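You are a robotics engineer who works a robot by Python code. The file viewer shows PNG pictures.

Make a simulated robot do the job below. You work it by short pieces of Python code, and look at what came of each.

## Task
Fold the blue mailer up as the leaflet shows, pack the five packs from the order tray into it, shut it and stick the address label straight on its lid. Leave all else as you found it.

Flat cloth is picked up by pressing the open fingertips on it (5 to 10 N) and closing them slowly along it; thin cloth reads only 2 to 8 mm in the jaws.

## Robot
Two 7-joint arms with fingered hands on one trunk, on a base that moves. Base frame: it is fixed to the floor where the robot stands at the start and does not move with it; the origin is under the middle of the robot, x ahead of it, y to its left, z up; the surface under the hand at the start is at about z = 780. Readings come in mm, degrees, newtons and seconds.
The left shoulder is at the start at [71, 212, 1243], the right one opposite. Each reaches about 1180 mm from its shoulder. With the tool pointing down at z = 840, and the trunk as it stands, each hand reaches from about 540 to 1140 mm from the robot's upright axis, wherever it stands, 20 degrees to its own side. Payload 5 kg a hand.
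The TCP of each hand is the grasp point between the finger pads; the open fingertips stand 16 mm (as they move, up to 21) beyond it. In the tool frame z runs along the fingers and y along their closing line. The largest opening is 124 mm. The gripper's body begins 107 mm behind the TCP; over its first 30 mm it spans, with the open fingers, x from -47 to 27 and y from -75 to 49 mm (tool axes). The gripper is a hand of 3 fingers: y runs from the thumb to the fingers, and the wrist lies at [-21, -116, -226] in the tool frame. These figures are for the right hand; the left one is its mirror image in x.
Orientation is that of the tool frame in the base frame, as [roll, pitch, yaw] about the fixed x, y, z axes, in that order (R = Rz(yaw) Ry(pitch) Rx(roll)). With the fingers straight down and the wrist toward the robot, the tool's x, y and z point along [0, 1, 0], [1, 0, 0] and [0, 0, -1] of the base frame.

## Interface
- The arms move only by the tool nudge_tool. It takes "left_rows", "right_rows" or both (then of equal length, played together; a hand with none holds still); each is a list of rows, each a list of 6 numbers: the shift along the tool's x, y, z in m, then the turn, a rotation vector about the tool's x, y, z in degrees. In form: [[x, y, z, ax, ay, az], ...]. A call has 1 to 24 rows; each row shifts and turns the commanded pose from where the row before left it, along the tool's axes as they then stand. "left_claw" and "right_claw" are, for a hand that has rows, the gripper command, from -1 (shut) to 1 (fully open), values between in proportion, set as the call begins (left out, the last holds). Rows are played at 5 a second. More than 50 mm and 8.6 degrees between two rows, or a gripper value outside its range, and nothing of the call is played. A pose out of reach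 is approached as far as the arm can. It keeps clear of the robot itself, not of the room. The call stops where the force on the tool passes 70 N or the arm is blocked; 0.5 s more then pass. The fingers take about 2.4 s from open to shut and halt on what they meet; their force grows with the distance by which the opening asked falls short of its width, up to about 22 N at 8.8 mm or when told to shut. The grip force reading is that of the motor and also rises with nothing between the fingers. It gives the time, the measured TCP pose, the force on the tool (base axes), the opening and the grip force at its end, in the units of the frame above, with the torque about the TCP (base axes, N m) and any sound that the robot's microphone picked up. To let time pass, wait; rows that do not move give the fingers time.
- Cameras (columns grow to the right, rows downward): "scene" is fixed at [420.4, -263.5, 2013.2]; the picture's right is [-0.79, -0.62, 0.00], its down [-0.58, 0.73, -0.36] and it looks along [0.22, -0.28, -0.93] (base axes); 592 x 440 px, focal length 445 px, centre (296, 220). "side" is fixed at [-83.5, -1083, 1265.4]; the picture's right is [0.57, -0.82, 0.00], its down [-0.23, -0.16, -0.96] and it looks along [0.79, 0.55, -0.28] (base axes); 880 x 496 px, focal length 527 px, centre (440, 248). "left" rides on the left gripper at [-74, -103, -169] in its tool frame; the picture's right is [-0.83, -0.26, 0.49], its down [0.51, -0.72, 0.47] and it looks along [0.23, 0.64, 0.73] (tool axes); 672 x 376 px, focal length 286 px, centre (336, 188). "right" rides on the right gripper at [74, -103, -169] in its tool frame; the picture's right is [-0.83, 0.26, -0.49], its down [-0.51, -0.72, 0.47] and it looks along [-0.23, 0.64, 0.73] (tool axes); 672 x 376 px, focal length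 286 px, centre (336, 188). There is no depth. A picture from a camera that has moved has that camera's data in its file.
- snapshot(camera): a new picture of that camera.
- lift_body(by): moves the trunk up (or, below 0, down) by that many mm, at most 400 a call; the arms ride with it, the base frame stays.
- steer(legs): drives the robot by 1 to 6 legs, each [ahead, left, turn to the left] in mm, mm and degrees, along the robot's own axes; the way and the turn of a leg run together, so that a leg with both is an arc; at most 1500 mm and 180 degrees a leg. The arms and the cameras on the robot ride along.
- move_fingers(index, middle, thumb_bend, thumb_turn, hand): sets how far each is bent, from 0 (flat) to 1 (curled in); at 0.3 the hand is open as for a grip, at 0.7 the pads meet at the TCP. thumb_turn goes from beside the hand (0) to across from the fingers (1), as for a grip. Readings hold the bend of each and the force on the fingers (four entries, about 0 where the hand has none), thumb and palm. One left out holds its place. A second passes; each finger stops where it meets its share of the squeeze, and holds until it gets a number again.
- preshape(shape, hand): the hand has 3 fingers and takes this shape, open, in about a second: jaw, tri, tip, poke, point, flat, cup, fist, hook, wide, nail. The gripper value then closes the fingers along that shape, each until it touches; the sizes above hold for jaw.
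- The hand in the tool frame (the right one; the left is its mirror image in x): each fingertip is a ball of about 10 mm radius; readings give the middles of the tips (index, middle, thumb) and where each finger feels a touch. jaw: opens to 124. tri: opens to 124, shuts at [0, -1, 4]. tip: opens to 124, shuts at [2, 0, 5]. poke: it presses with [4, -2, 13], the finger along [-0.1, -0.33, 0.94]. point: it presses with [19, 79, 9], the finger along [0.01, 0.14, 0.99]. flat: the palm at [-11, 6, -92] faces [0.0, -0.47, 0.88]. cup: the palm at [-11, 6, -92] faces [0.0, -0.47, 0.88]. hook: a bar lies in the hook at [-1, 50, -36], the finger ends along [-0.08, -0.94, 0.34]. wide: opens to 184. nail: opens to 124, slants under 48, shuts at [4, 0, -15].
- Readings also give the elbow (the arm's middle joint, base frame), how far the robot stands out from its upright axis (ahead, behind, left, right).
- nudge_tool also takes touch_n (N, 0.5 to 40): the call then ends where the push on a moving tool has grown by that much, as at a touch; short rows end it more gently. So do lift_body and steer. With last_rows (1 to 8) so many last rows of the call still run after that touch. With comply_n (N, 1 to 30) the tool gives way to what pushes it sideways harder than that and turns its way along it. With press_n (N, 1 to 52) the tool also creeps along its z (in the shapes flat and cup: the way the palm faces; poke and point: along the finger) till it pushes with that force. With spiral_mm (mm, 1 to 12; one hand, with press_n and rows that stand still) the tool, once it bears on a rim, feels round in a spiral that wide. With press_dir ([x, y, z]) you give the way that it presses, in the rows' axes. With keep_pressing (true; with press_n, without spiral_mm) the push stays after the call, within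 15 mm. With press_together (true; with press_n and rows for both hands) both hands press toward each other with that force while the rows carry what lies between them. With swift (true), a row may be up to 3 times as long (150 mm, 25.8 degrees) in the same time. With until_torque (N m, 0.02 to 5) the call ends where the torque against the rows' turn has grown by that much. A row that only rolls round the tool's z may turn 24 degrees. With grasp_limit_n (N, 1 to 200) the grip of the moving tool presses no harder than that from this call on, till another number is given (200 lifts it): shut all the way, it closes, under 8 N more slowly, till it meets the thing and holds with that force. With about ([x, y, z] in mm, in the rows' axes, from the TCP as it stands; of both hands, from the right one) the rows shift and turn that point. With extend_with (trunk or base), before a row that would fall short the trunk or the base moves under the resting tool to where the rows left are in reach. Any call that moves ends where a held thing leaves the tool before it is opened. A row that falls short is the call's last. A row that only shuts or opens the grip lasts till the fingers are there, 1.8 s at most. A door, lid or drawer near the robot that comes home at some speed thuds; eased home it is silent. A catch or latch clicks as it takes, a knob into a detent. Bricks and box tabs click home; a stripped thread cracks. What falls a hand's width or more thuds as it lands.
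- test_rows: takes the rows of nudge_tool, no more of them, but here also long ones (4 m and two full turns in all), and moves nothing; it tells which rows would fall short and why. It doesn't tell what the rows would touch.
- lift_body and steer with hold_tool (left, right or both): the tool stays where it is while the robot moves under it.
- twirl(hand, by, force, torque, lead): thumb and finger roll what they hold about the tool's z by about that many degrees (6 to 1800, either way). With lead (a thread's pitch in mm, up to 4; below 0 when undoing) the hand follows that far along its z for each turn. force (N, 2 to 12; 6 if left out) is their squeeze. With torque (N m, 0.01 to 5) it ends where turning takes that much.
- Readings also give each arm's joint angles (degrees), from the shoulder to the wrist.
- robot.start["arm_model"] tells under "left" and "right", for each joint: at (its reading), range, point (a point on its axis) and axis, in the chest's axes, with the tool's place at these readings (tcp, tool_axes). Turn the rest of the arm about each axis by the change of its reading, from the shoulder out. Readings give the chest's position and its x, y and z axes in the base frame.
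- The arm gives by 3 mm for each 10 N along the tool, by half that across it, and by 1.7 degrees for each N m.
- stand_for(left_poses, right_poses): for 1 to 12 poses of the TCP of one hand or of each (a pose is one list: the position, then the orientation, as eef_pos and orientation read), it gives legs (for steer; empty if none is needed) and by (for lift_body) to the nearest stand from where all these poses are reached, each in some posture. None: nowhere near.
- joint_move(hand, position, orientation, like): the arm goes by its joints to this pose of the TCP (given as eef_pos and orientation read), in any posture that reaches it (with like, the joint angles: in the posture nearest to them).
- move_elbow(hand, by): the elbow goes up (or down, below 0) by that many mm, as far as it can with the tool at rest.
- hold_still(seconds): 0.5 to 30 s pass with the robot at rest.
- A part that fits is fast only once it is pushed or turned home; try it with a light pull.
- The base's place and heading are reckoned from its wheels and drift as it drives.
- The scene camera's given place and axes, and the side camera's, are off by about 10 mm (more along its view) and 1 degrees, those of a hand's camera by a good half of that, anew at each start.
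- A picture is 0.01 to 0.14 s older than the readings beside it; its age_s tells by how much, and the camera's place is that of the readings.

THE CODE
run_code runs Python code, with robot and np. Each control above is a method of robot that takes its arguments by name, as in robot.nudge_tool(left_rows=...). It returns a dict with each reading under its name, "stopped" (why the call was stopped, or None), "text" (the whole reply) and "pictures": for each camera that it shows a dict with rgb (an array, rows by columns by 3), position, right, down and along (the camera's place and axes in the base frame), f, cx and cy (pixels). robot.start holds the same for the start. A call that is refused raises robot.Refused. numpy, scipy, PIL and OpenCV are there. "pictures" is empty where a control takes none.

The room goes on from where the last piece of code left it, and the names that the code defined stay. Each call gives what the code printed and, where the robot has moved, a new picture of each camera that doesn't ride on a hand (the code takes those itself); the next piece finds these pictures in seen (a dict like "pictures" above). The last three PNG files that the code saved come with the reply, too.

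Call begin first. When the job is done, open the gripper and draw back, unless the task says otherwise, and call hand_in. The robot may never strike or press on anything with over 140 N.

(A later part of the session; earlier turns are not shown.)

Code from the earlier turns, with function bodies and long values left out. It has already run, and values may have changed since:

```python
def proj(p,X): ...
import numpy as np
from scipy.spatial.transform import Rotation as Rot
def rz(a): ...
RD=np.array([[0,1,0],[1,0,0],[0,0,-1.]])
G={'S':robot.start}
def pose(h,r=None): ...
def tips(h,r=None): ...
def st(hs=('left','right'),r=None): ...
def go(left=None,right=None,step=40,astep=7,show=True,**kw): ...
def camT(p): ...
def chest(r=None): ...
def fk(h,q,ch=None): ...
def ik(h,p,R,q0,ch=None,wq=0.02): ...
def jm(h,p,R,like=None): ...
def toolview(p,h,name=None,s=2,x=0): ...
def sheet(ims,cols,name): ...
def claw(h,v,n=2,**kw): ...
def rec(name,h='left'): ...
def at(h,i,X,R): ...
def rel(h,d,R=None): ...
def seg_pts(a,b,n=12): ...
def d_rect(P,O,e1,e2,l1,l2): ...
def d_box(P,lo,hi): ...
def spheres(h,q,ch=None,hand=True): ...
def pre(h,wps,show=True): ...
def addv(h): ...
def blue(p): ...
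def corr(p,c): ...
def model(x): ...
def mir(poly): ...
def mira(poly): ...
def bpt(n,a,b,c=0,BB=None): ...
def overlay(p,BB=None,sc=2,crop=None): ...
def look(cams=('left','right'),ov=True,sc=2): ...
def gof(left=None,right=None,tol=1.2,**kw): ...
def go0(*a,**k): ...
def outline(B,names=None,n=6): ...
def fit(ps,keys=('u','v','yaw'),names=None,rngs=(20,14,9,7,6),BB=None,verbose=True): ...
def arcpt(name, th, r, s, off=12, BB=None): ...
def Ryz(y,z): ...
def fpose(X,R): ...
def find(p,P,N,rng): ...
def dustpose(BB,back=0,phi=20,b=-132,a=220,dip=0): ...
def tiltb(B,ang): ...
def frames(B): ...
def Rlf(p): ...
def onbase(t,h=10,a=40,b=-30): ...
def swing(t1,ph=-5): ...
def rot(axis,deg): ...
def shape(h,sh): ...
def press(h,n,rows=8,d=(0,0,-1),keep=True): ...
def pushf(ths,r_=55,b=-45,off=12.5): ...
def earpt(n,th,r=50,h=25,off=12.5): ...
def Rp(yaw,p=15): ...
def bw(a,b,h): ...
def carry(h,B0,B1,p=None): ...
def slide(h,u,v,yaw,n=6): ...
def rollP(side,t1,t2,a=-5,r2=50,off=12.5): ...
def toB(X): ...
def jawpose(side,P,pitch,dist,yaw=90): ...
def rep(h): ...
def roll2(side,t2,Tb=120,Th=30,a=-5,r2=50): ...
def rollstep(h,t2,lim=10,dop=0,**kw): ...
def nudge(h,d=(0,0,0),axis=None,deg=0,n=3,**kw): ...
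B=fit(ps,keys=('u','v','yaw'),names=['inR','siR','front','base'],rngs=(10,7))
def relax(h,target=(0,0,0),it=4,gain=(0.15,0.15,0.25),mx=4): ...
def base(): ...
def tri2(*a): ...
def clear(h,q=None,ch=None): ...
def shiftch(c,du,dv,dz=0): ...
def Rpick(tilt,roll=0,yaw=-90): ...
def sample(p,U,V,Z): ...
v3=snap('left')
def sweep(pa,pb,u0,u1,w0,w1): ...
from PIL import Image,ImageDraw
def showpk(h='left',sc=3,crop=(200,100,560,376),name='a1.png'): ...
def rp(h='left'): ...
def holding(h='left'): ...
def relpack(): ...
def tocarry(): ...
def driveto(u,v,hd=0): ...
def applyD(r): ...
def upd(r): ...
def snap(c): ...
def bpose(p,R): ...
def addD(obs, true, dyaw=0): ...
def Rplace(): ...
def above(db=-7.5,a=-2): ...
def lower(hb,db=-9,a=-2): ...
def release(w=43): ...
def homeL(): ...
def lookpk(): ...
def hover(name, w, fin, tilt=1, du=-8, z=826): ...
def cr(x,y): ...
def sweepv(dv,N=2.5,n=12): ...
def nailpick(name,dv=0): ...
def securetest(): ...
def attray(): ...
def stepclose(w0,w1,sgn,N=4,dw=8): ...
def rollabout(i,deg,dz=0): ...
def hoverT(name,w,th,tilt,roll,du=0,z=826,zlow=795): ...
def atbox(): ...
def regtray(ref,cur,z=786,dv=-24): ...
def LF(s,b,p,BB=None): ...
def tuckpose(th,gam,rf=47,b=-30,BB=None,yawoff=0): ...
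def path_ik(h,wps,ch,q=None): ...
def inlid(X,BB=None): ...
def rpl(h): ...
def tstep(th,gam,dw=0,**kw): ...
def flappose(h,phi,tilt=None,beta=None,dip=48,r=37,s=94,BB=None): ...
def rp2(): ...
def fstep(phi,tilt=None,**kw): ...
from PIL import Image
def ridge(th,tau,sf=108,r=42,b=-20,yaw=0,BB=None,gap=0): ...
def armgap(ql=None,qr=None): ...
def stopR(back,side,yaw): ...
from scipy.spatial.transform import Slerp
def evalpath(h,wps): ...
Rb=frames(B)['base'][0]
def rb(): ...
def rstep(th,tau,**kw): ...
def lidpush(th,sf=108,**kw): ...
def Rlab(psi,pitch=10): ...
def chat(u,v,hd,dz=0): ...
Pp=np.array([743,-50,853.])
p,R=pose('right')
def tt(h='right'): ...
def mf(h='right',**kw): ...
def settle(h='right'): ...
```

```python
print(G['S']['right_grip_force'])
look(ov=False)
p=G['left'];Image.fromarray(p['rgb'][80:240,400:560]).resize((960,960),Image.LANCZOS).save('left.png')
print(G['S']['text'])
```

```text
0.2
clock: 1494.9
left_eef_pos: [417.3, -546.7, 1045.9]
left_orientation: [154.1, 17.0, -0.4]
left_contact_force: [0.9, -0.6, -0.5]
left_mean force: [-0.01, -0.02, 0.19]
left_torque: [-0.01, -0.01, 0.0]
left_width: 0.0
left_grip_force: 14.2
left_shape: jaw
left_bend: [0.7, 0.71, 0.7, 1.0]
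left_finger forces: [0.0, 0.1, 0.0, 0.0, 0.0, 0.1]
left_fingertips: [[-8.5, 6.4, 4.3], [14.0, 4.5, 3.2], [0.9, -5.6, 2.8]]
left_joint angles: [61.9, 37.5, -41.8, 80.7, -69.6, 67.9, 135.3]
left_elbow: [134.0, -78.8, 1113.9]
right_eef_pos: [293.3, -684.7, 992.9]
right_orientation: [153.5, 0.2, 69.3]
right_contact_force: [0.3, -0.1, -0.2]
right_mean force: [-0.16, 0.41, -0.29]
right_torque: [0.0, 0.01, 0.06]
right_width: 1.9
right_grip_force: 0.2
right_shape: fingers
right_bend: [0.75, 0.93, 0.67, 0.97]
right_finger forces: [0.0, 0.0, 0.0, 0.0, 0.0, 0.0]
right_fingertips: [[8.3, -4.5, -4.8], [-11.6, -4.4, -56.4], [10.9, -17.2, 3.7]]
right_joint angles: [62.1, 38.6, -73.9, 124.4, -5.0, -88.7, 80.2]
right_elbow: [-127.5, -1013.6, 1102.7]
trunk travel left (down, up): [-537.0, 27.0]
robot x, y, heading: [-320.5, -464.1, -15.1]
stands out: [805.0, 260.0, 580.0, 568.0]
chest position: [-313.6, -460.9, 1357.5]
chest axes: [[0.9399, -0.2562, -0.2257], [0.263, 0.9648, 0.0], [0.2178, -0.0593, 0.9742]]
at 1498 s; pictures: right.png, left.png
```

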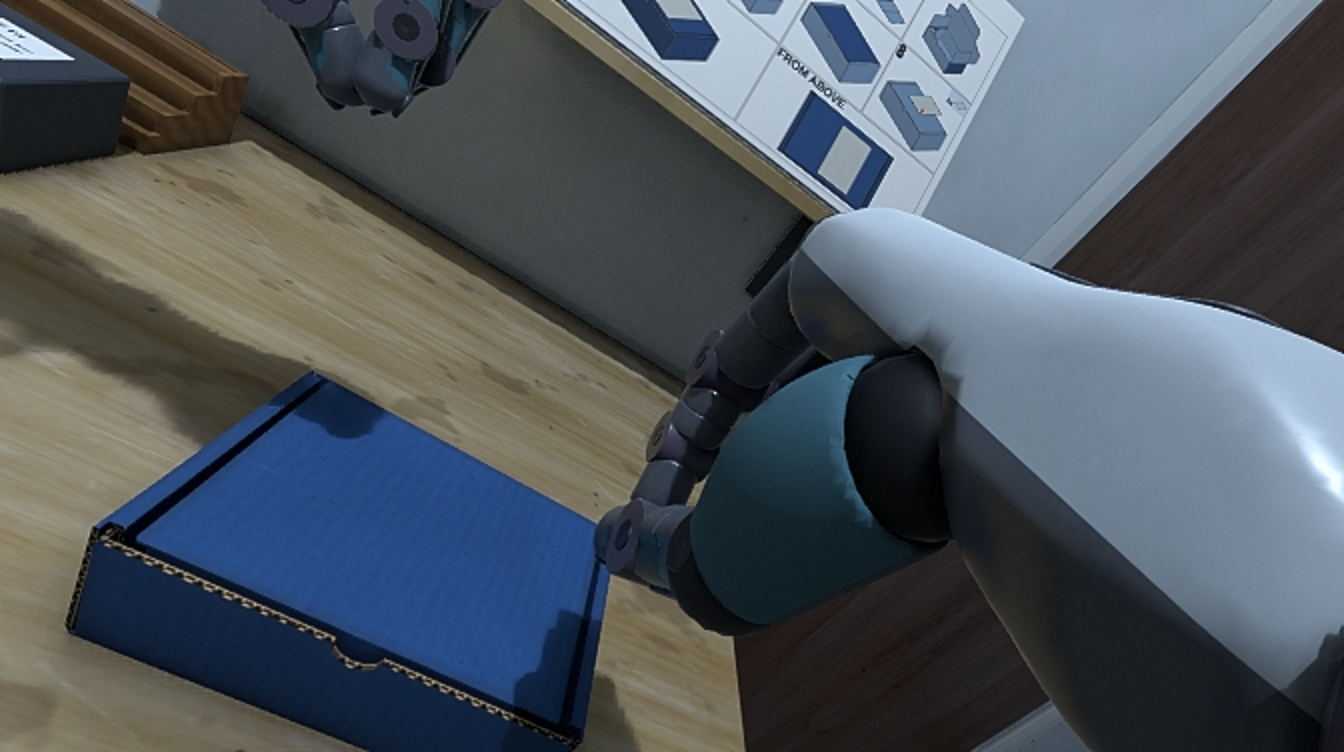

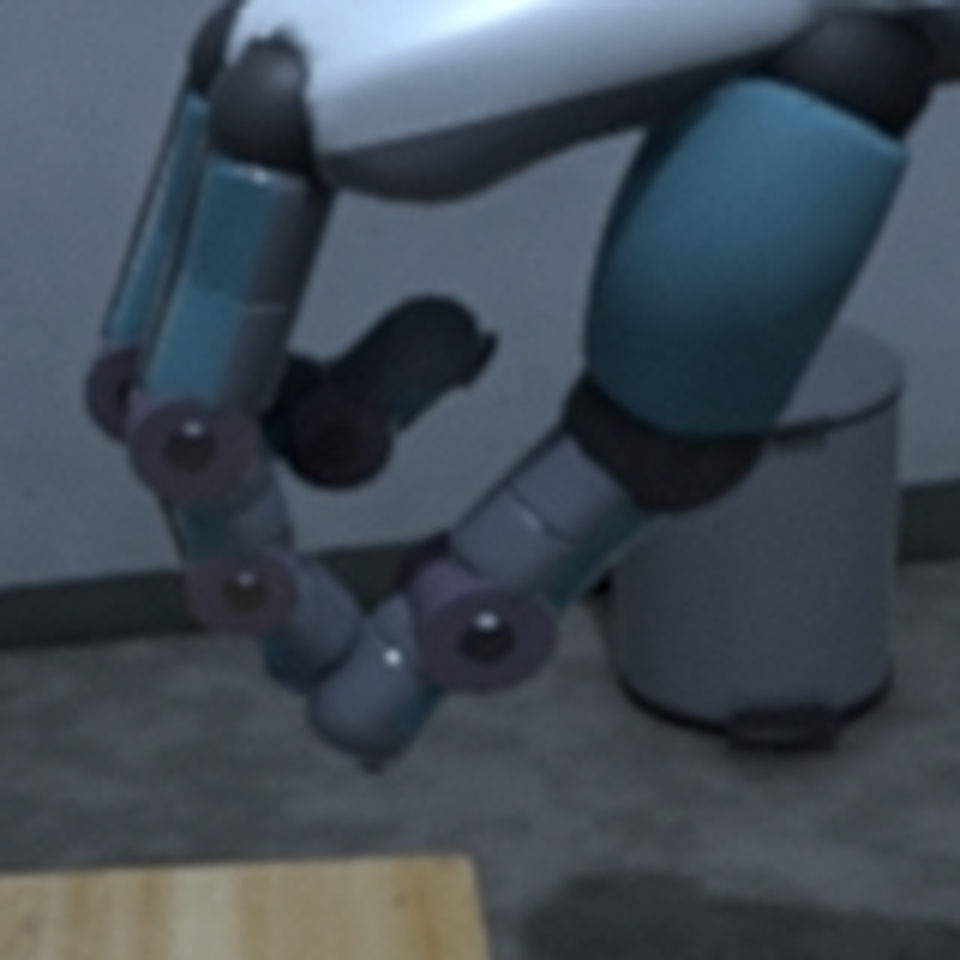

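```python
BB=fit([G['right']],keys=('u','v','yaw'),BB=dict(B,lid=91,tuck=90,front=87),rngs=(12,9,7,6));B.update(BB)
_clear0=clear if '_clear0' not in globals() else _clear0
def clear(h,q=None,ch=None):
    out=_clear0(h,q,ch);q=G['S'][h+'_joint angles'] if q is None else q
    P,r=spheres(h,q,ch);Pb=np.array([toB(x) for x in P])
    out['box']=int((d_box(Pb,[-76,-109,-2],[71,109,74])-r).min())
    out['disp']=int((d_box(P,[762,-90,780],[875,30,853])-r).min())
    return out
def Rpin(psi,al=30):
    z=np.array([np.cos(np.radians(psi))*np.cos(np.radians(al)),np.sin(np.radians(psi))*np.cos(np.radians(al)),-np.sin(np.radians(al))])
    y=np.array([0,0,1.]);y-=z*(y@z);y/=np.linalg.norm(y);return np.array([np.cross(y,z),y,z]).T
CP=np.array([8.5,-9,1.])
q0=np.array(G['S']['right_joint angles'])
for (u,v,hd) in((-80,-400,5),(-60,-350,5),(-40,-400,10),(-60,-300,0)):
  for psi in(65,78):
    ch=chat(u,v,hd,0);R=Rpin(psi,31)
    wps=[(np.array([560,-480,1000.]),Rpin(psi*0.5,45)),(np.array([700,-200,930.]),R),(np.array([741,-52,853.])-R@CP,R),(np.array([755,-52,950.])-R@CP,R),(np.array([520,-510,885.])-R@CP,R)]
    q=q0.copy();o=[]
    for p_,R_ in wps:
        for k in range(3): q,e=ik('right',p_,R_,q,ch)
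        c=clear('right',q,ch);o.append((q.round().astype(int).tolist(),round(float(e)),c['pen'],c['table'],c['box']))
    print((u,v,hd),psi,o[2],o[3][1:],o[4])
```

```text
fit {'u': 570.4, 'v': -468.6, 'yaw': -2.0} [115] 0.79
(-80, -400, 5) 65 ([79, 6, -111, 56, -90, -36, 169], 59, 22, 58, 33) (47, 12, 146, 95) ([96, 52, -144, 102, -104, -62, 169], 39, 427, 76, 61)
(-80, -400, 5) 78 ([69, -11, -53, 9, -23, 59, 54], 16, 86, 43, 21) (0, 64, 130, 87) ([34, 52, -47, 88, -13, 52, 61], 0, 441, 67, 62)
(-60, -350, 5) 65 ([52, 2, -45, 48, -32, 35, 59], 0, 60, 33, -13) (0, 45, 130, 55) ([14, 50, -24, 96, -19, 44, 63], 0, 441, 66, 61)
(-60, -350, 5) 78 ([62, -2, -48, 27, -32, 55, 60], 0, 101, 33, 6) (0, 64, 130, 71) ([25, 52, -35, 89, -20, 57, 66], 0, 441, 67, 62)
(-40, -400, 10) 65 ([79, 13, -112, 62, -90, -39, 169], 34, 35, 47, 23) (23, 29, 137, 84) ([94, 60, -144, 106, -108, -62, 169], 23, 432, 69, 59)
(-40, -400, 10) 78 ([84, 13, -119, 66, -90, -40, 169], 87, 37, 63, 27) (79, 8, 152, 96) ([94, 58, -144, 104, -115, -62, 169], 69, 420, 62, 50)
(-60, -300, 0) 65 ([53, 2, -47, 47, -33, 38, 61], 0, 60, 33, -12) (0, 45, 130, 56) ([20, 51, -29, 91, -20, 49, 65], 0, 441, 66, 61)
(-60, -300, 0) 78 ([64, -3, -56, 25, -25, 59, 60], 0, 101, 33, 11) (0, 64, 130, 76) ([37, 54, -48, 83, -13, 62, 63], 0, 441, 67, 62)
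at 1498 s; pictures: none, as the robot has not moved
```

```python
for (u,v,hd) in((-40,-330,3),(0,-330,3),(-40,-250,3)):
  for psi,al in((68,37),(76,37)):
    ch=chat(u,v,hd,0);R=Rpin(psi,al)
    for seed in([55,5,-50,50,-30,45,60],[75,20,-85,50,5,50,50]):
      wps=[(np.array([741,-52,853.])-R@CP,R),(np.array([755,-52,950.])-R@CP,R),(np.array([520,-510,885.])-R@CP,R)]
      q=np.array(seed,float);o=[]
      for p_,R_ in wps:
        for k in range(3): q,e=ik('right',p_,R_,q,ch)
        c=clear('right',q,ch);o.append((q.round().astype(int).tolist(),round(float(e)),c['pen'],c['table'],c['box'],c['disp']))
      print((u,v,hd),psi,o[0],o[1][1:3],o[2][:2])
```

```text
(-40, -330, 3) 68 ([55, 7, -56, 54, -32, 30, 68], 0, 63, 59, 8, 59) (0, 48) ([22, 59, -38, 98, -14, 41, 61], 0)
(-40, -330, 3) 68 ([65, 11, -79, 54, 9, 27, 45], 0, 63, 59, 26, 59) (0, 48) ([52, 68, -80, 98, 19, 42, 36], 0)
(-40, -330, 3) 76 ([59, 5, -57, 45, -33, 42, 69], 0, 88, 59, 16, 56) (0, 59) ([30, 59, -44, 94, -16, 50, 64], 0)
(-40, -330, 3) 76 ([70, 8, -85, 45, 7, 39, 51], 0, 88, 59, 31, 56) (0, 59) ([60, 65, -87, 94, 13, 50, 42], 0)
(0, -330, 3) 68 ([52, 11, -58, 64, -32, 25, 69], 0, 63, 59, 2, 59) (0, 48) ([17, 62, -37, 103, -10, 40, 56], 0)
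(0, -330, 3) 68 ([62, 15, -77, 64, 8, 22, 43], 0, 63, 59, 20, 59) (0, 48) ([48, 70, -78, 103, 20, 41, 32], 0)
(0, -330, 3) 76 ([56, 9, -59, 56, -33, 36, 71], 0, 88, 59, 9, 56) (0, 59) ([26, 62, -44, 99, -12, 48, 60], 0)
(0, -330, 3) 76 ([67, 13, -84, 56, 8, 33, 49], 0, 88, 59, 28, 56) (0, 59) ([58, 69, -87, 99, 14, 48, 39], 0)
(-40, -250, 3) 68 ([54, 15, -55, 60, -32, 32, 70], 0, 63, 59, 7, 59) (0, 48) ([22, 64, -38, 93, -7, 50, 58], 0)
(-40, -250, 3) 68 ([65, 19, -80, 60, 10, 30, 46], 0, 63, 59, 26, 59) (0, 48) ([55, 71, -83, 93, 18, 51, 38], 0)
(-40, -250, 3) 76 ([58, 13, -56, 52, -32, 44, 71], 0, 88, 59, 13, 56) (0, 59) ([30, 63, -44, 88, -11, 59, 61], 0)
(-40, -250, 3) 76 ([69, 17, -86, 52, 8, 41, 52], 0, 88, 59, 32, 56) (0, 59) ([62, 69, -89, 88, 13, 59, 44], 0)
at 1498 s; pictures: none, as the robot has not moved
```

```python
wl=[(np.array([480,-330,1130.]),Slerp([0,1],Rot.from_matrix([pose('left')[1],RD]))(0.5).as_matrix()),(np.array([440,-260,1200.]),RD)]
print(evalpath('left',wl));pre('left',wl)
go(left=wl,step=25,astep=6,show=False);st('left')
for t in(0,0.33,0.66,1):
    ch=chat(-159+119*t,-518+218*t,3.6)
    print([ (h,min(clear(h,None,ch).items(),key=lambda x:x[1])) for h in('left','right')])
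```

```text
(198, 154, np.float64(194.7), array([ 147.,   57., -144.,  104.,  -45.,   32.,  169.]))
pre left {'pen': 154, 'shelf': 297, 'leaf': 305, 'table': 329, 'gel': 839, 'up': 386, 'div': 506, 'wall': 503, 'box': 277, 'disp': 379} ikerr 194.7 q [ 147.   57. -144.  104.  -45.   32.  169.]
   >> left hand out of reach, approached as far as the arm can: row 10 (row 10: joint 6, 7 at its end (1 is at the shoulder); short by 17.0 mm and 5.0 degrees)
  off target left 78.9 26.4
L p [ 472.1 -312.1 1150.1] y [0.91, -0.39, 0.12] z [0.04, -0.2, -0.98] F [ 0.5 -0.2 -0.4] w 0.0 g 13.9 ff [0.0, 0.1, 0.0, 0.1, 0.1, 0.0] elb [ 143. -252.  975.] q [46, 3, 7, 120, -148, 115, 172]
[('left', ('pen', 284)), ('right', ('box', 208))]
[('left', ('pen', 231)), ('right', ('box', 203))]
[('left', ('pen', 196)), ('right', ('box', 203))]
[('left', ('pen', 179)), ('right', ('pen', 178))]
at 1504 s; pictures: scene, side
```

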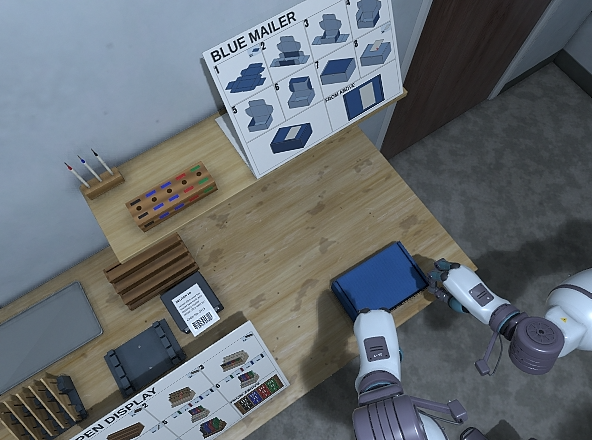

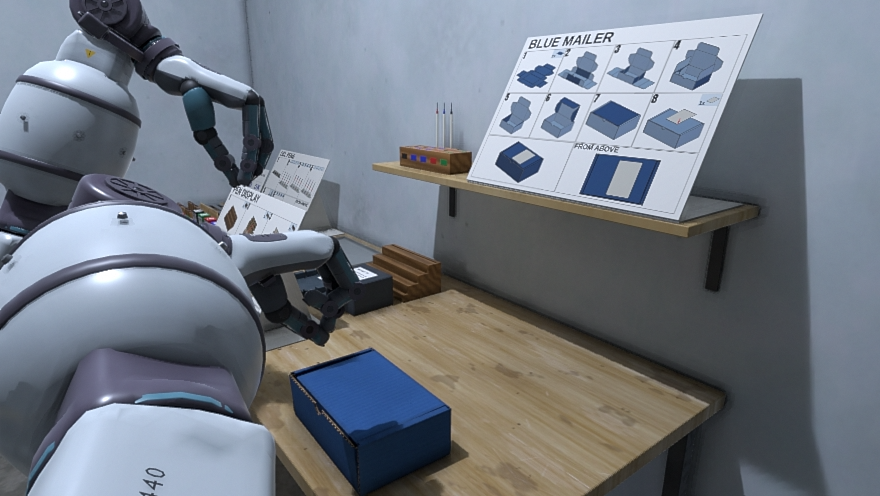

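```python
Rl=Rpin(0,50);Pl=np.array([440,-270,1160.])
for seed in([50,30,-40,110,30,-70,40],[50,30,-40,110,-150,70,170]):
    q=np.array(seed,float)
    for k in range(3): q,e=ik('left',Pl,Rl,q)
    print(q.round(),round(e,1),armgap(q))
q=np.array([50,30,-40,110,30,-70,40.])
for k in range(3): q,e=ik('left',Pl,Rl,q)
qa=np.array(G['S']['left_joint angles'])
for t in np.linspace(0,1,9):
    qq=qa+(q-qa)*t;pp=fk('left',qq,None)[0];print(pp.round(),armgap(qq)[0],min(clear('left',qq).items(),key=lambda x:x[1]))
```

```text
[ 31.  50. -24. 141.   4. -68.  52.] 4.7 (128, (np.int64(16), np.int64(16)))
[  23.   -5.   13.  141. -161.   75.  164.] 27.8 (148, (np.int64(16), np.int64(16)))
[ 471. -314. 1151.] 137 ('pen', 284)
[ 494. -365. 1215.] 157 ('table', 312)
[ 474. -419. 1294.] 177 ('table', 329)
[ 431. -445. 1374.] 180 ('table', 351)
[ 403. -431. 1439.] 173 ('table', 376)
[ 413. -389. 1463.] 174 ('pen', 395)
[ 453. -341. 1422.] 170 ('table', 410)
[ 480. -303. 1310.] 151 ('pen', 393)
[ 444. -269. 1159.] 128 ('pen', 332)
at 1504 s; pictures: none, as the robot has not moved
```

```python
Pl=np.array([505,-270,1180.]);q=np.array([40,30,-30,120,10,-65,50.])
for k in range(3): q,e=ik('left',Pl,Rl,q)
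print(q.round(),e)
try:
    jm('left',Pl,Rl,like=q)
except robot.Refused as ex: print('refused',ex)
print(armgap(),clear('left'))
```

```text
[ 38.  44. -24. 134.   7. -68.  45.] 2.379153634777605e-12
L p [ 504.4 -270.8 1179.2] y [0.76, -0.0, 0.65] z [0.65, 0.0, -0.76] F [ 0.   0.2 -0.4] w 0.0 g 13.7 ff [0.0, 0.0, 0.0, 0.0, 0.1, 0.1] elb [  36.  124. 1234.] q [70, 64, -64, 134, 4, -65, 76]
(128, (np.int64(16), np.int64(16))) {'pen': 302, 'shelf': 442, 'leaf': 451, 'table': 449, 'gel': 1007, 'up': 490, 'div': 662, 'wall': 627, 'box': 388, 'disp': 520}
at 1512 s; pictures: scene, side
```

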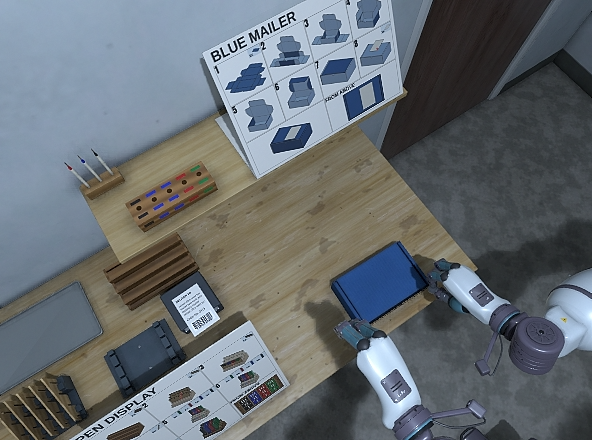

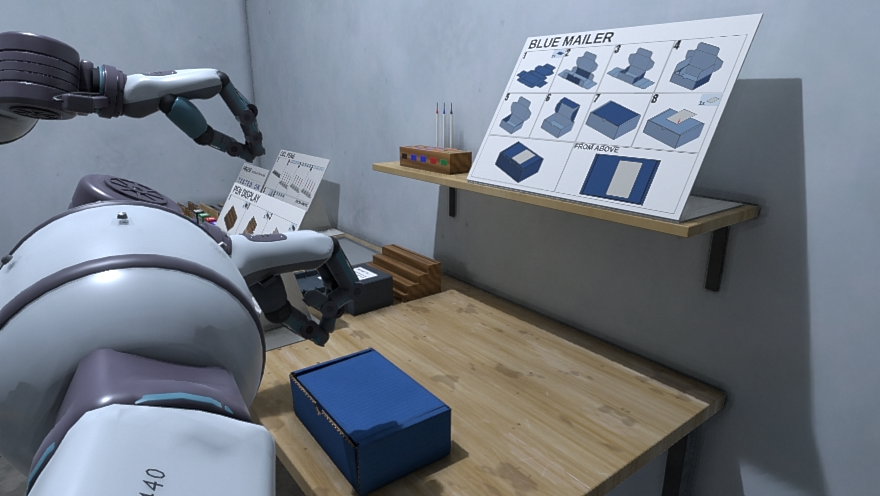

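```python
driveto(-40,-300,3)
st('left');st('right');print(clear('right'))
look()
```

```text
base [ -38.9 -298.8    2.7] None
L p [ 627.9  -62.3 1179.6] y [0.77, -0.0, 0.64] z [0.64, -0.01, -0.77] F [-0.3  0.4 -0.9] w 0.0 g 14.0 ff [0.0, 0.0, 0.0, 0.1, 0.0, 0.0] elb [ 165.  340. 1233.] q [70, 64, -64, 134, 5, -65, 76]
R p [ 613.4 -322.6  995.4] y [0.89, -0.04, 0.44] z [0.44, -0.03, -0.9] F [0.1 0.4 0.5] w 1.9 g 0.0 ff [0.0, 0.0, 0.0, 0.0, 0.0, 0.0] elb [ 316. -762. 1102.] q [62, 39, -74, 124, -5, -89, 80]
{'pen': 185, 'shelf': 285, 'leaf': 294, 'table': 270, 'gel': 953, 'up': 553, 'div': 618, 'wall': 495, 'box': 203, 'disp': 354}
at 1517 s; pictures: scene, side, left.png, right.png
```

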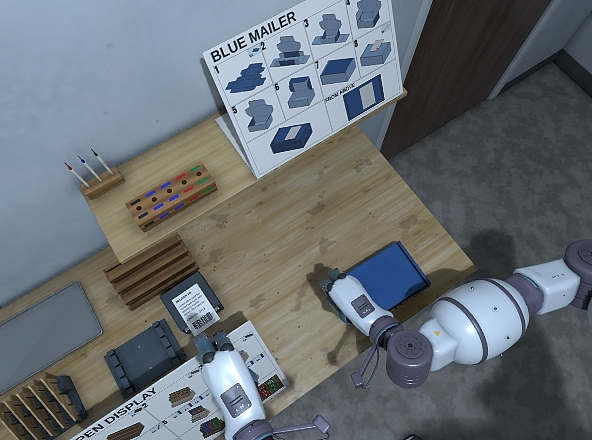

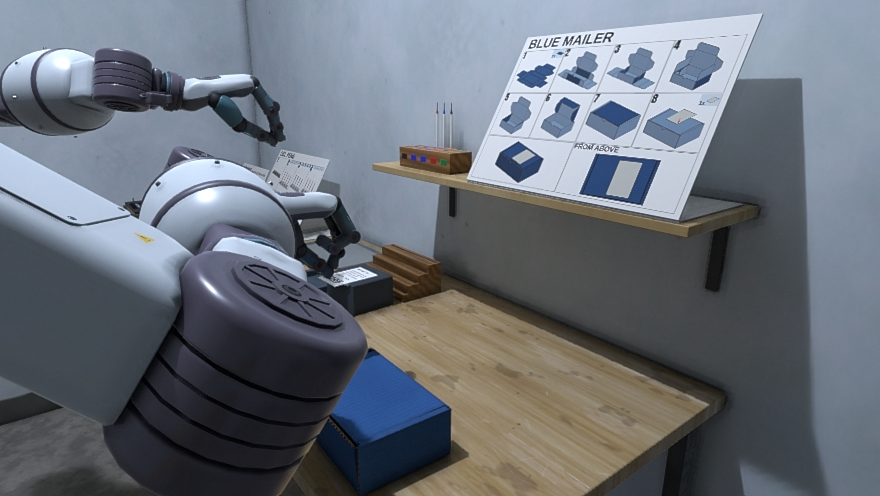

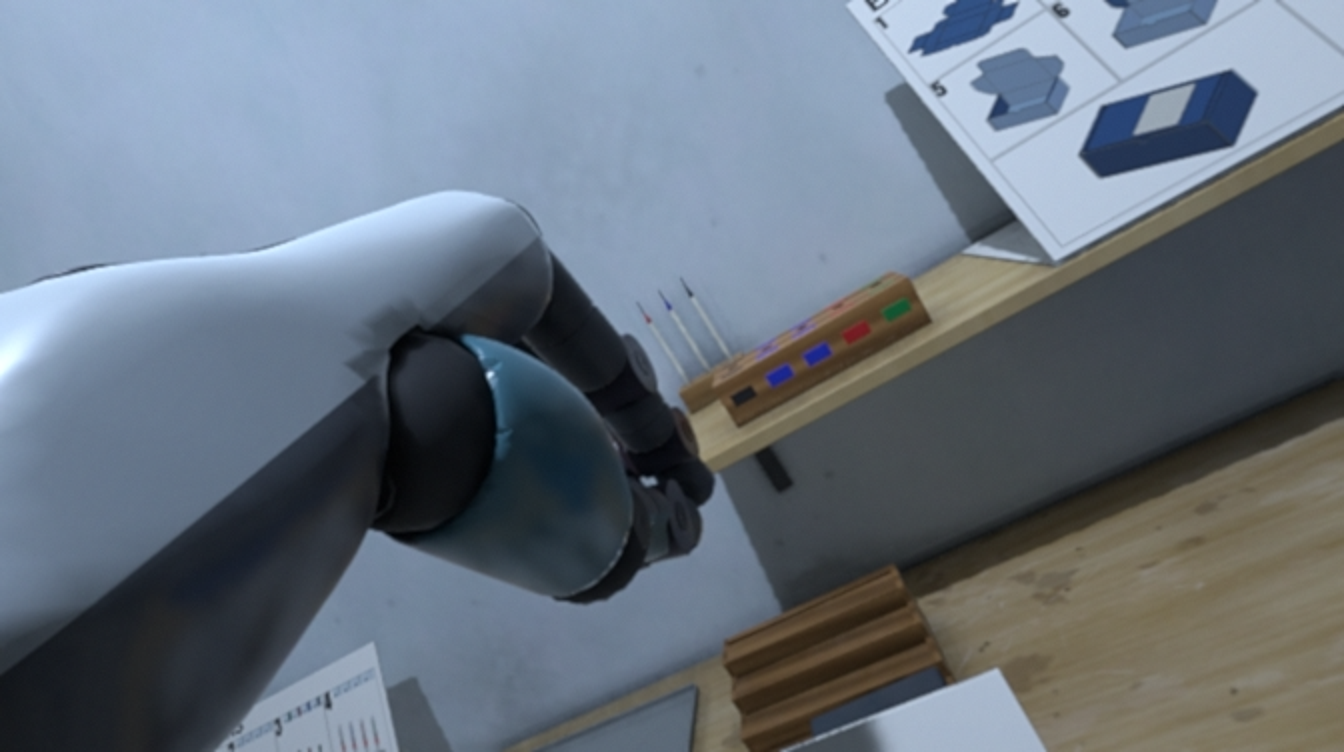

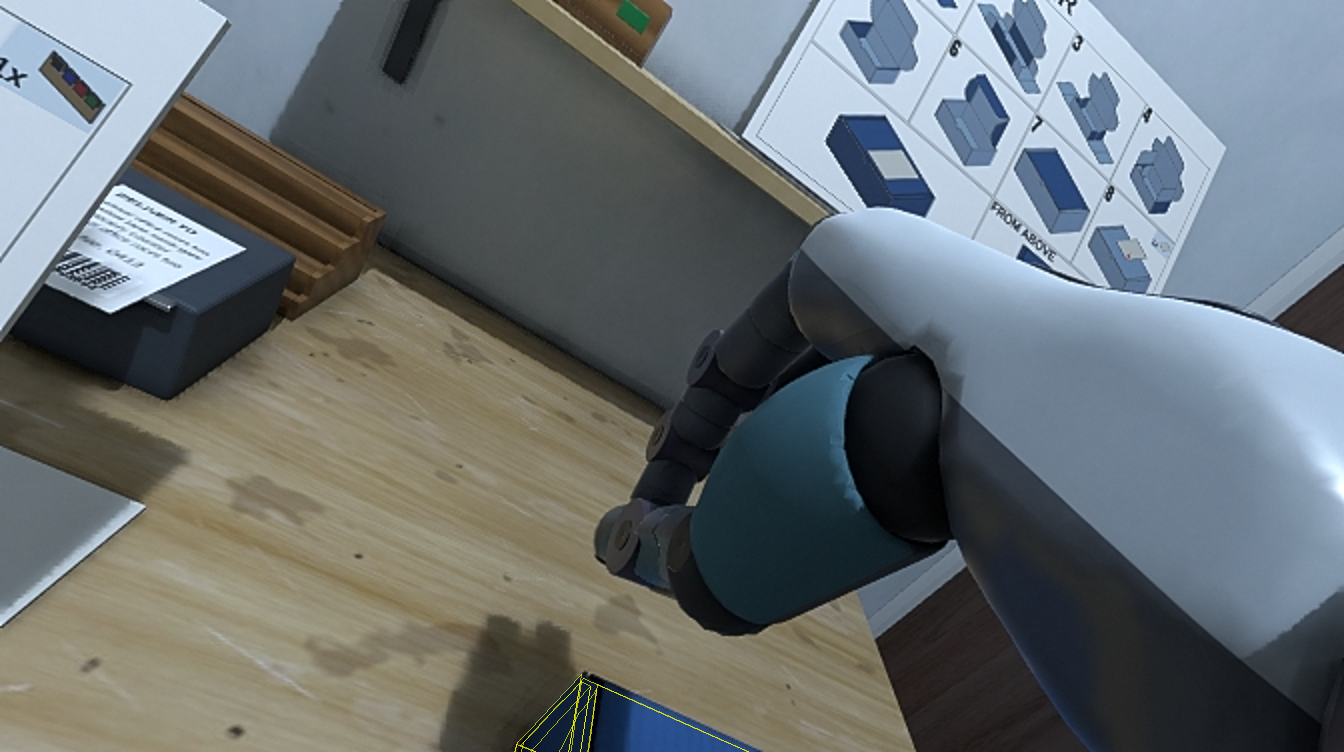

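```python
G['lv']=[G['right']]
w1=(np.array([690,-265,1000.]),Rpin(42,62));w2=(np.array([722,-170,935.]),Rpin(72,50))
m,e=pre('right',[w1,w2]);print(evalpath('right',[w1,w2]))
assert e<1 and min(m.values())>25
go(right=[w1],step=20,astep=5,show=False);st('right');print(clear('right'),armgap());G['lv'].append(snap('right'))
go(right=[w2],step=20,astep=5,show=False);st('right');print(clear('right'),armgap());G['lv'].append(snap('right'))
for i in(1,2): Image.fromarray(G['lv'][i]['rgb']).resize((1344,752),Image.LANCZOS).save('v%d.png'%i)
```

```text
pre right {'pen': 88, 'shelf': 154, 'leaf': 170, 'table': 188, 'gel': 820, 'up': 527, 'div': 541, 'wall': 355, 'box': 114, 'disp': 195} ikerr 0.0 q [  86.   31. -103.   80.   21.   19.   53.]
(-24, 88, np.float64(0.0), array([  86.,   31., -103.,   80.,   21.,   19.,   53.]))
R p [ 689.3 -265.8  998.3] y [0.66, 0.59, 0.47] z [0.35, 0.32, -0.88] F [-0.3 -0.  -0.2] w 1.9 g 0.0 ff [0.0, 0.0, 0.0, 0.0, 0.0, 0.1] elb [ 339. -806. 1198.] q [77, 45, -83, 108, 22, -30, 53]
{'pen': 143, 'shelf': 195, 'leaf': 204, 'table': 280, 'gel': 910, 'up': 602, 'div': 623, 'wall': 405, 'box': 210, 'disp': 305} (199, (np.int64(16), np.int64(16)))
R p [ 723.5 -169.1  935.6] y [0.23, 0.73, 0.64] z [0.19, 0.61, -0.77] F [ 0.8 -0.1  1.2] w 1.9 g 0.0 ff [0.0, 0.1, 0.0, 0.0, 0.0, 0.1] elb [ 420. -700. 1231.] q [88, 31, -107, 79, 28, 20, 48]
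{'pen': 88, 'shelf': 153, 'leaf': 168, 'table': 189, 'gel': 819, 'up': 527, 'div': 540, 'wall': 353, 'box': 115, 'disp': 194} (269, (np.int64(18), np.int64(18)))
at 1524 s; pictures: scene, side, v1.png, v2.png
```

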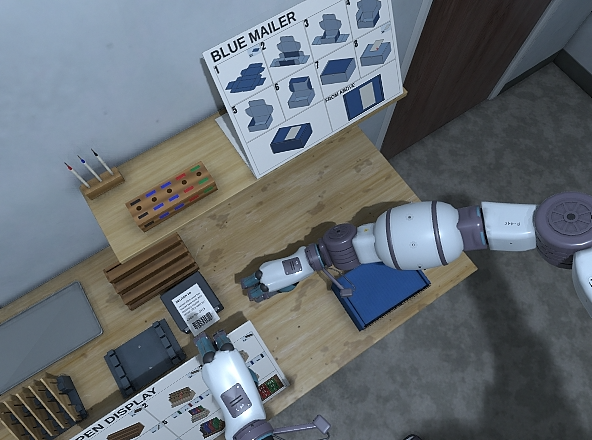

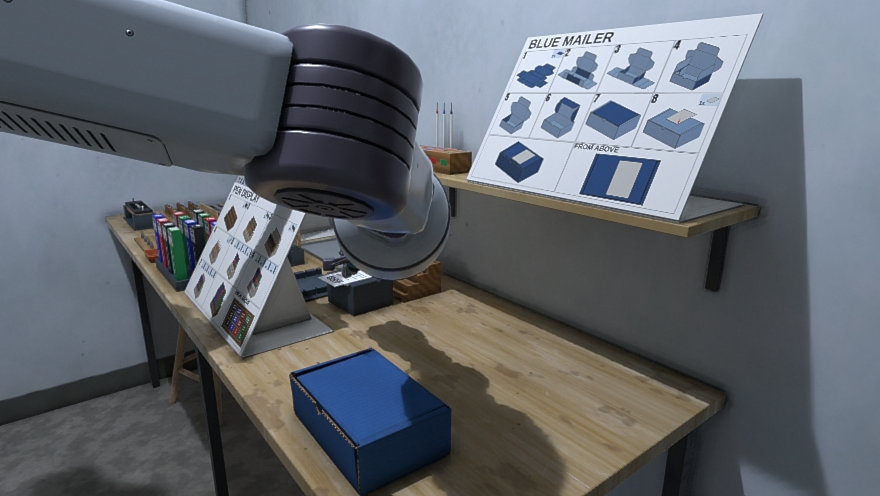

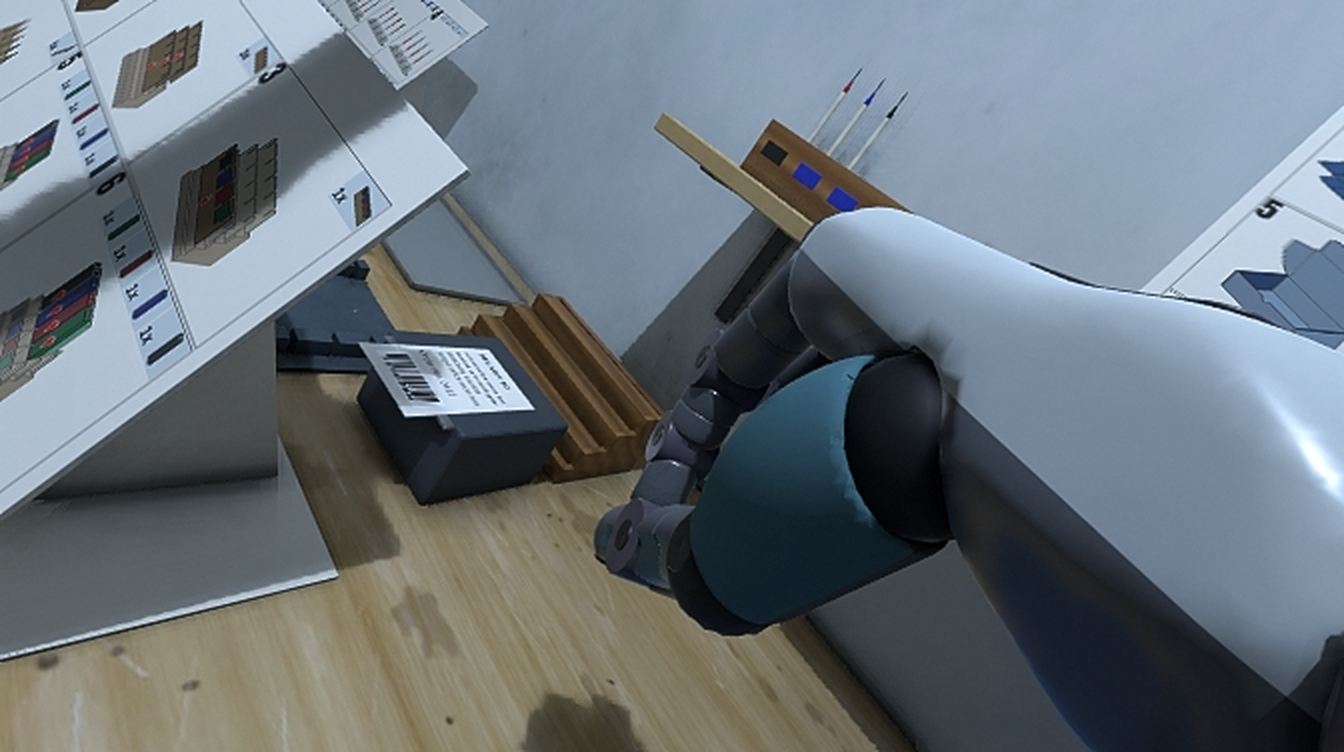

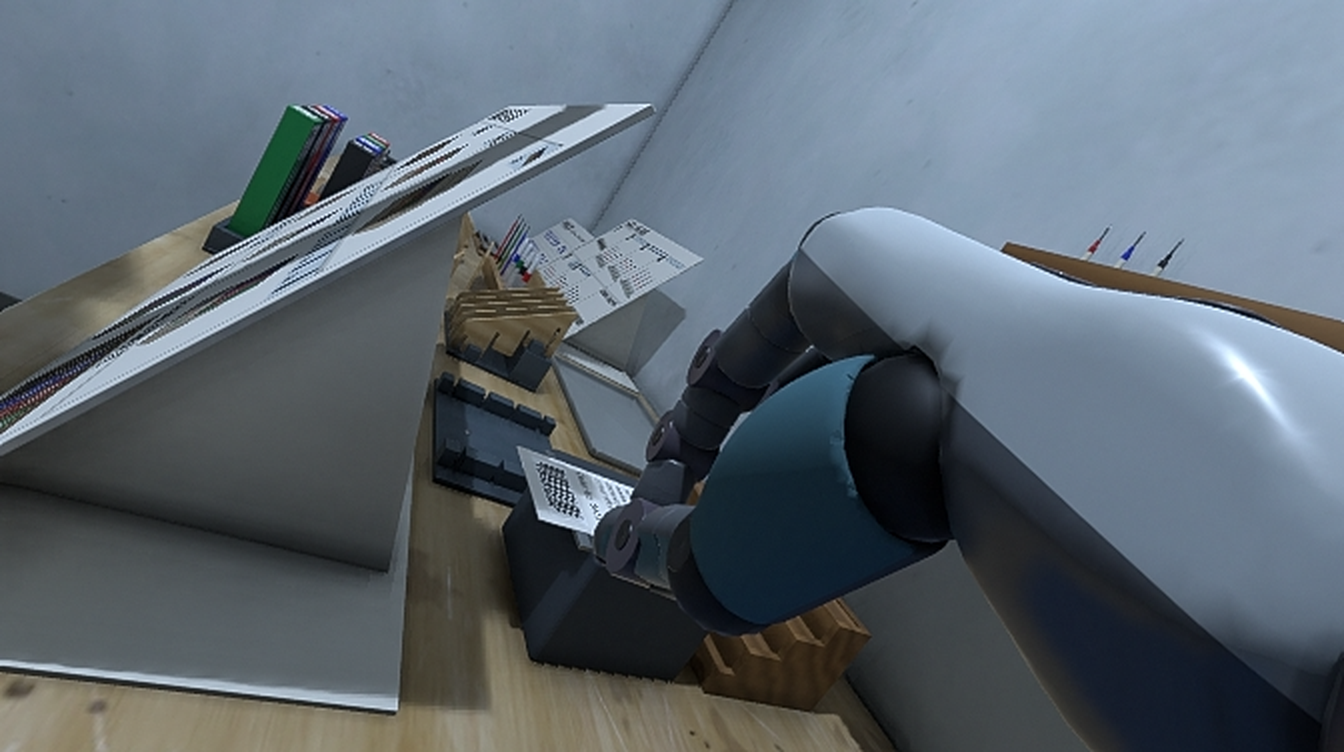

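```python
v0,v1,v2=G['lv']
def T(*a): return tri2(*[(p,x/2,y/2) for p,x,y in a])
print('FR',T((v0,109,314),(v1,405,417),(v2,538,519)))
print('FL',T((v1,359,343),(v2,517,447)))
print('BR',T((v0,246,249),(v1,534,407)))
print('BL',T((v0,121,185),(v1,488,349)))
print('bar',T((v0,173,308),(v1,447,430),(v2,583,548)))
print('disp bottom FR',T((v0,168,399),(v1,420,504),(v2,531,661)))
print('plate',T((v0,145,508),(v1,338,575),(v2,398,712)))
print('leaflet corner',T((v0,230,20),(v1,469,171),(v2,654,106)))
Image.fromarray(v1['rgb'][150:270,160:300]).resize((1120,960),Image.LANCZOS).save('v1.png')
Image.fromarray(v2['rgb'][200:340,230:370]).resize((980,980),Image.LANCZOS).save('v2.png')
```

```text
FR (array([730.5, -73.2, 857.6]), np.float64(0.9))
FL (array([729.2,   1.5, 857.4]), np.float64(0.5))
BR (array([841.2, -70.7, 859.6]), np.float64(0.4))
BL (array([843. ,   7.5, 855.9]), np.float64(0.1))
bar (array([756.2, -85.5, 856.8]), np.float64(1.4))
disp bottom FR (array([766.2, -91. , 783.9]), np.float64(0.9))
plate (array([ 693.6, -131.8,  783.9]), np.float64(1.4))
leaflet corner (array([ 651.5, -132.6, 1045.6]), np.float64(0.7))
at 1524 s; pictures: v1.png, v2.png
```

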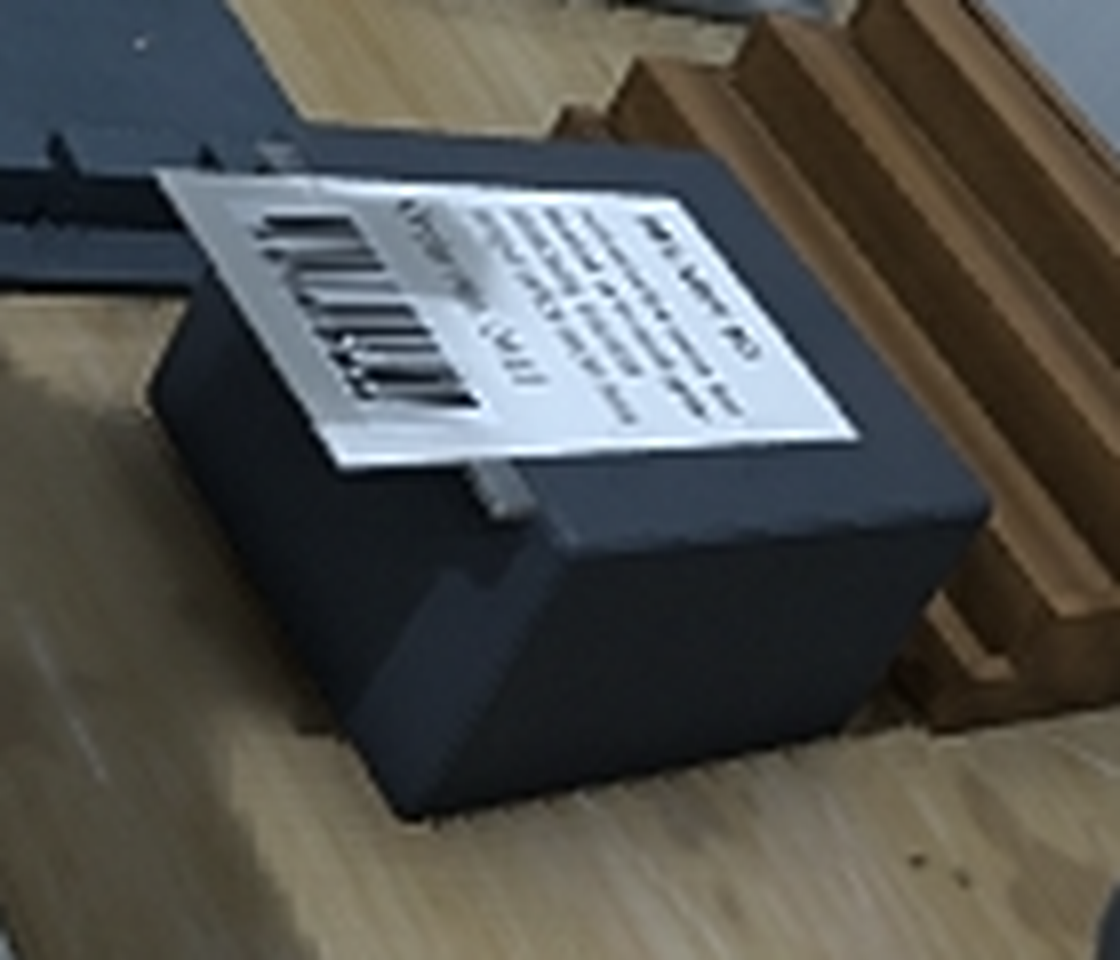

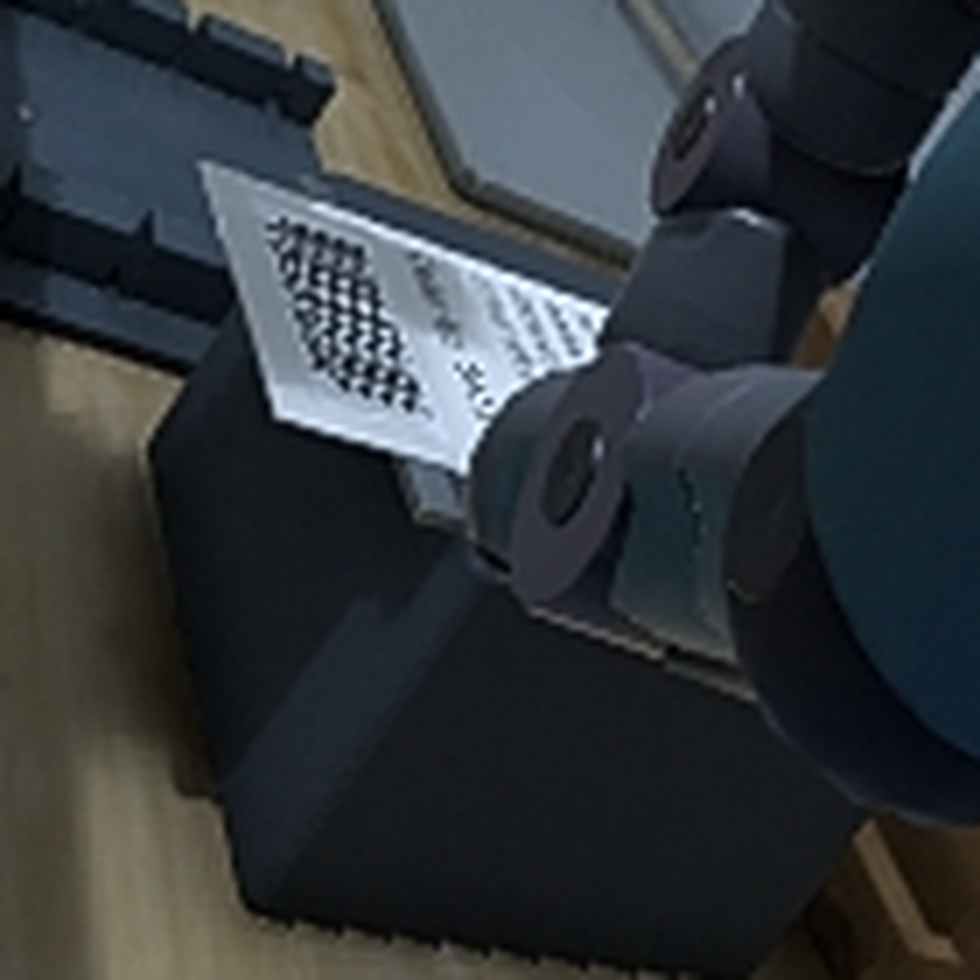

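```python
mf(thumb_bend=0.53,thumb_turn=0.955);settle()
CP=np.array([8.5,-11.3,-0.4]);RP=Rpin(72,33);hd=np.array([np.cos(np.radians(72)),np.sin(np.radians(72)),0])
PP=np.array([740.5,-61,857.])
w=[(PP-hd*60+[0,0,25]-RP@CP,RP),(PP-hd*42+[0,0,5]-RP@CP,RP)]
m,e=pre('right',w+[(PP-RP@CP,RP)])
assert e<1 and min(m.values())>15
go(right=w,step=10,astep=3,show=False);st('right');print(clear('right'))
G['lv'].append(snap('right'));v3=G['lv'][-1]
from PIL import ImageDraw
def marks(p,pts,box,sc,name):
    im=Image.fromarray(p['rgb'][box[1]:box[3],box[0]:box[2]]).resize(((box[2]-box[0])*sc,(box[3]-box[1])*sc),Image.LANCZOS);d=ImageDraw.Draw(im)
    for X in pts:
        x,y=proj(p,np.array([X],float))[0];x=(x-box[0])*sc;y=(y-box[1])*sc;d.ellipse([x-4,y-4,x+4,y+4],outline=(255,0,0))
    im.save(name)
LC=[[730.5,-73.2,857.6],[729.2,1.5,857.4],[841.2,-70.7,858],[843,7.5,857]]
marks(v3,LC+[PP]+[tips('right')[0],tips('right')[2]],(230,180,410,340),6,'v1.png')
```

```text
I [ 8.  -6.2 -5.3] M [-11.6  -4.4 -56.4] T [  6.7 -38.3   5.4] d 33.9 tilt 18.0 roll 2.0 [0.76, 0.93, 0.56, 0.97] [0.0, 0.0, 0.0, 0.0, 0.0, 0.0] 19.3 fingers
I [ 8.  -6.2 -5.3] M [-11.6  -4.4 -56.4] T [  6.6 -42.    5. ] d 37.3 tilt 16.0 roll 2.0 [0.76, 0.93, 0.54, 0.97] [0.0, 0.0, 0.1, 0.0, 0.0, 0.1] 21.8 fingers
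pre right {'pen': 84, 'shelf': 166, 'leaf': 193, 'table': 46, 'gel': 712, 'up': 433, 'div': 437, 'wall': 333, 'box': -8, 'disp': 64} ikerr 0.0 q [ 72.  13. -95.  51.  30.  40.  36.]
Traceback (most recent call last):
  File "code205", line 6, in <module>
    assert e<1 and min(m.values())>15
           ^^^^^^^^^^^^^^^^^^^^^^^^^^
AssertionError
at 1528 s; pictures: scene, side
```

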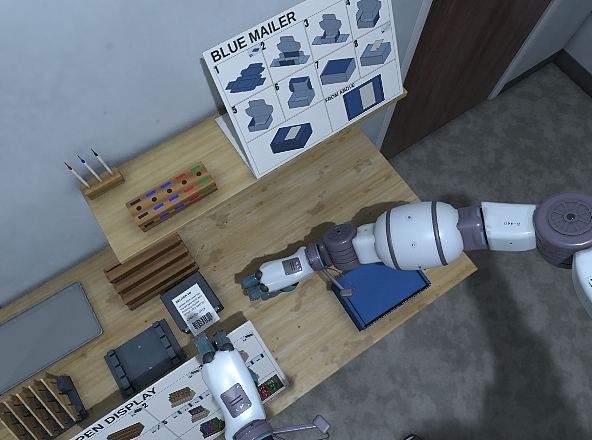

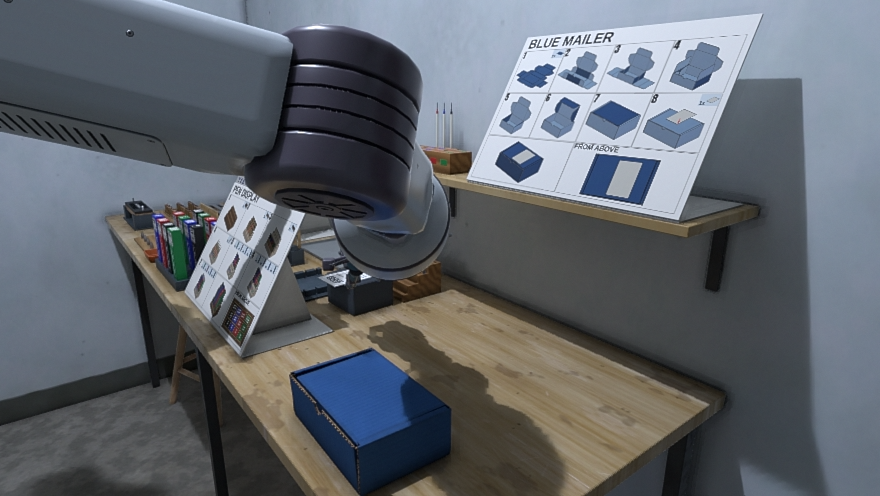

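```python
for psi,al in((72,33),(78,34),(78,37),(82,35)):
    RP=Rpin(psi,al);hd=np.array([np.cos(np.radians(psi)),np.sin(np.radians(psi)),0]);o=[]
    q=np.array([75,15,-98,55,30,40,36.])
    for d,dz in((35,5),(0,0)):
        for k in range(2): q,e=ik('right',PP-hd*d+[0,0,dz]-RP@CP,RP,q)
        c=clear('right',q);P_,r_=spheres('right',q,None);Pb=np.array([toB(x) for x in P_]);i=(d_box(Pb,[-76,-109,-2],[71,109,74])-r_).argmin()
        o.append((c['box'],int(i),c['table'],c['pen'],round(e,1),q[3].round()))
    print(psi,al,o)
```

```text
72 33 [(-4, 14, 51, 87, np.float64(0.0), np.float64(58.0)), (18, 14, 46, 84, np.float64(0.0), np.float64(51.0))]
78 34 [(17, 14, 56, 97, np.float64(0.0), np.float64(51.0)), (32, 12, 51, 97, np.float64(0.0), np.float64(45.0))]
78 37 [(26, 14, 69, 94, np.float64(0.0), np.float64(53.0)), (42, 14, 64, 95, np.float64(0.0), np.float64(47.0))]
82 35 [(36, 14, 60, 103, np.float64(0.0), np.float64(46.0)), (40, 12, 55, 101, np.float64(0.0), np.float64(40.0))]
at 1528 s; pictures: none, as the robot has not moved
```

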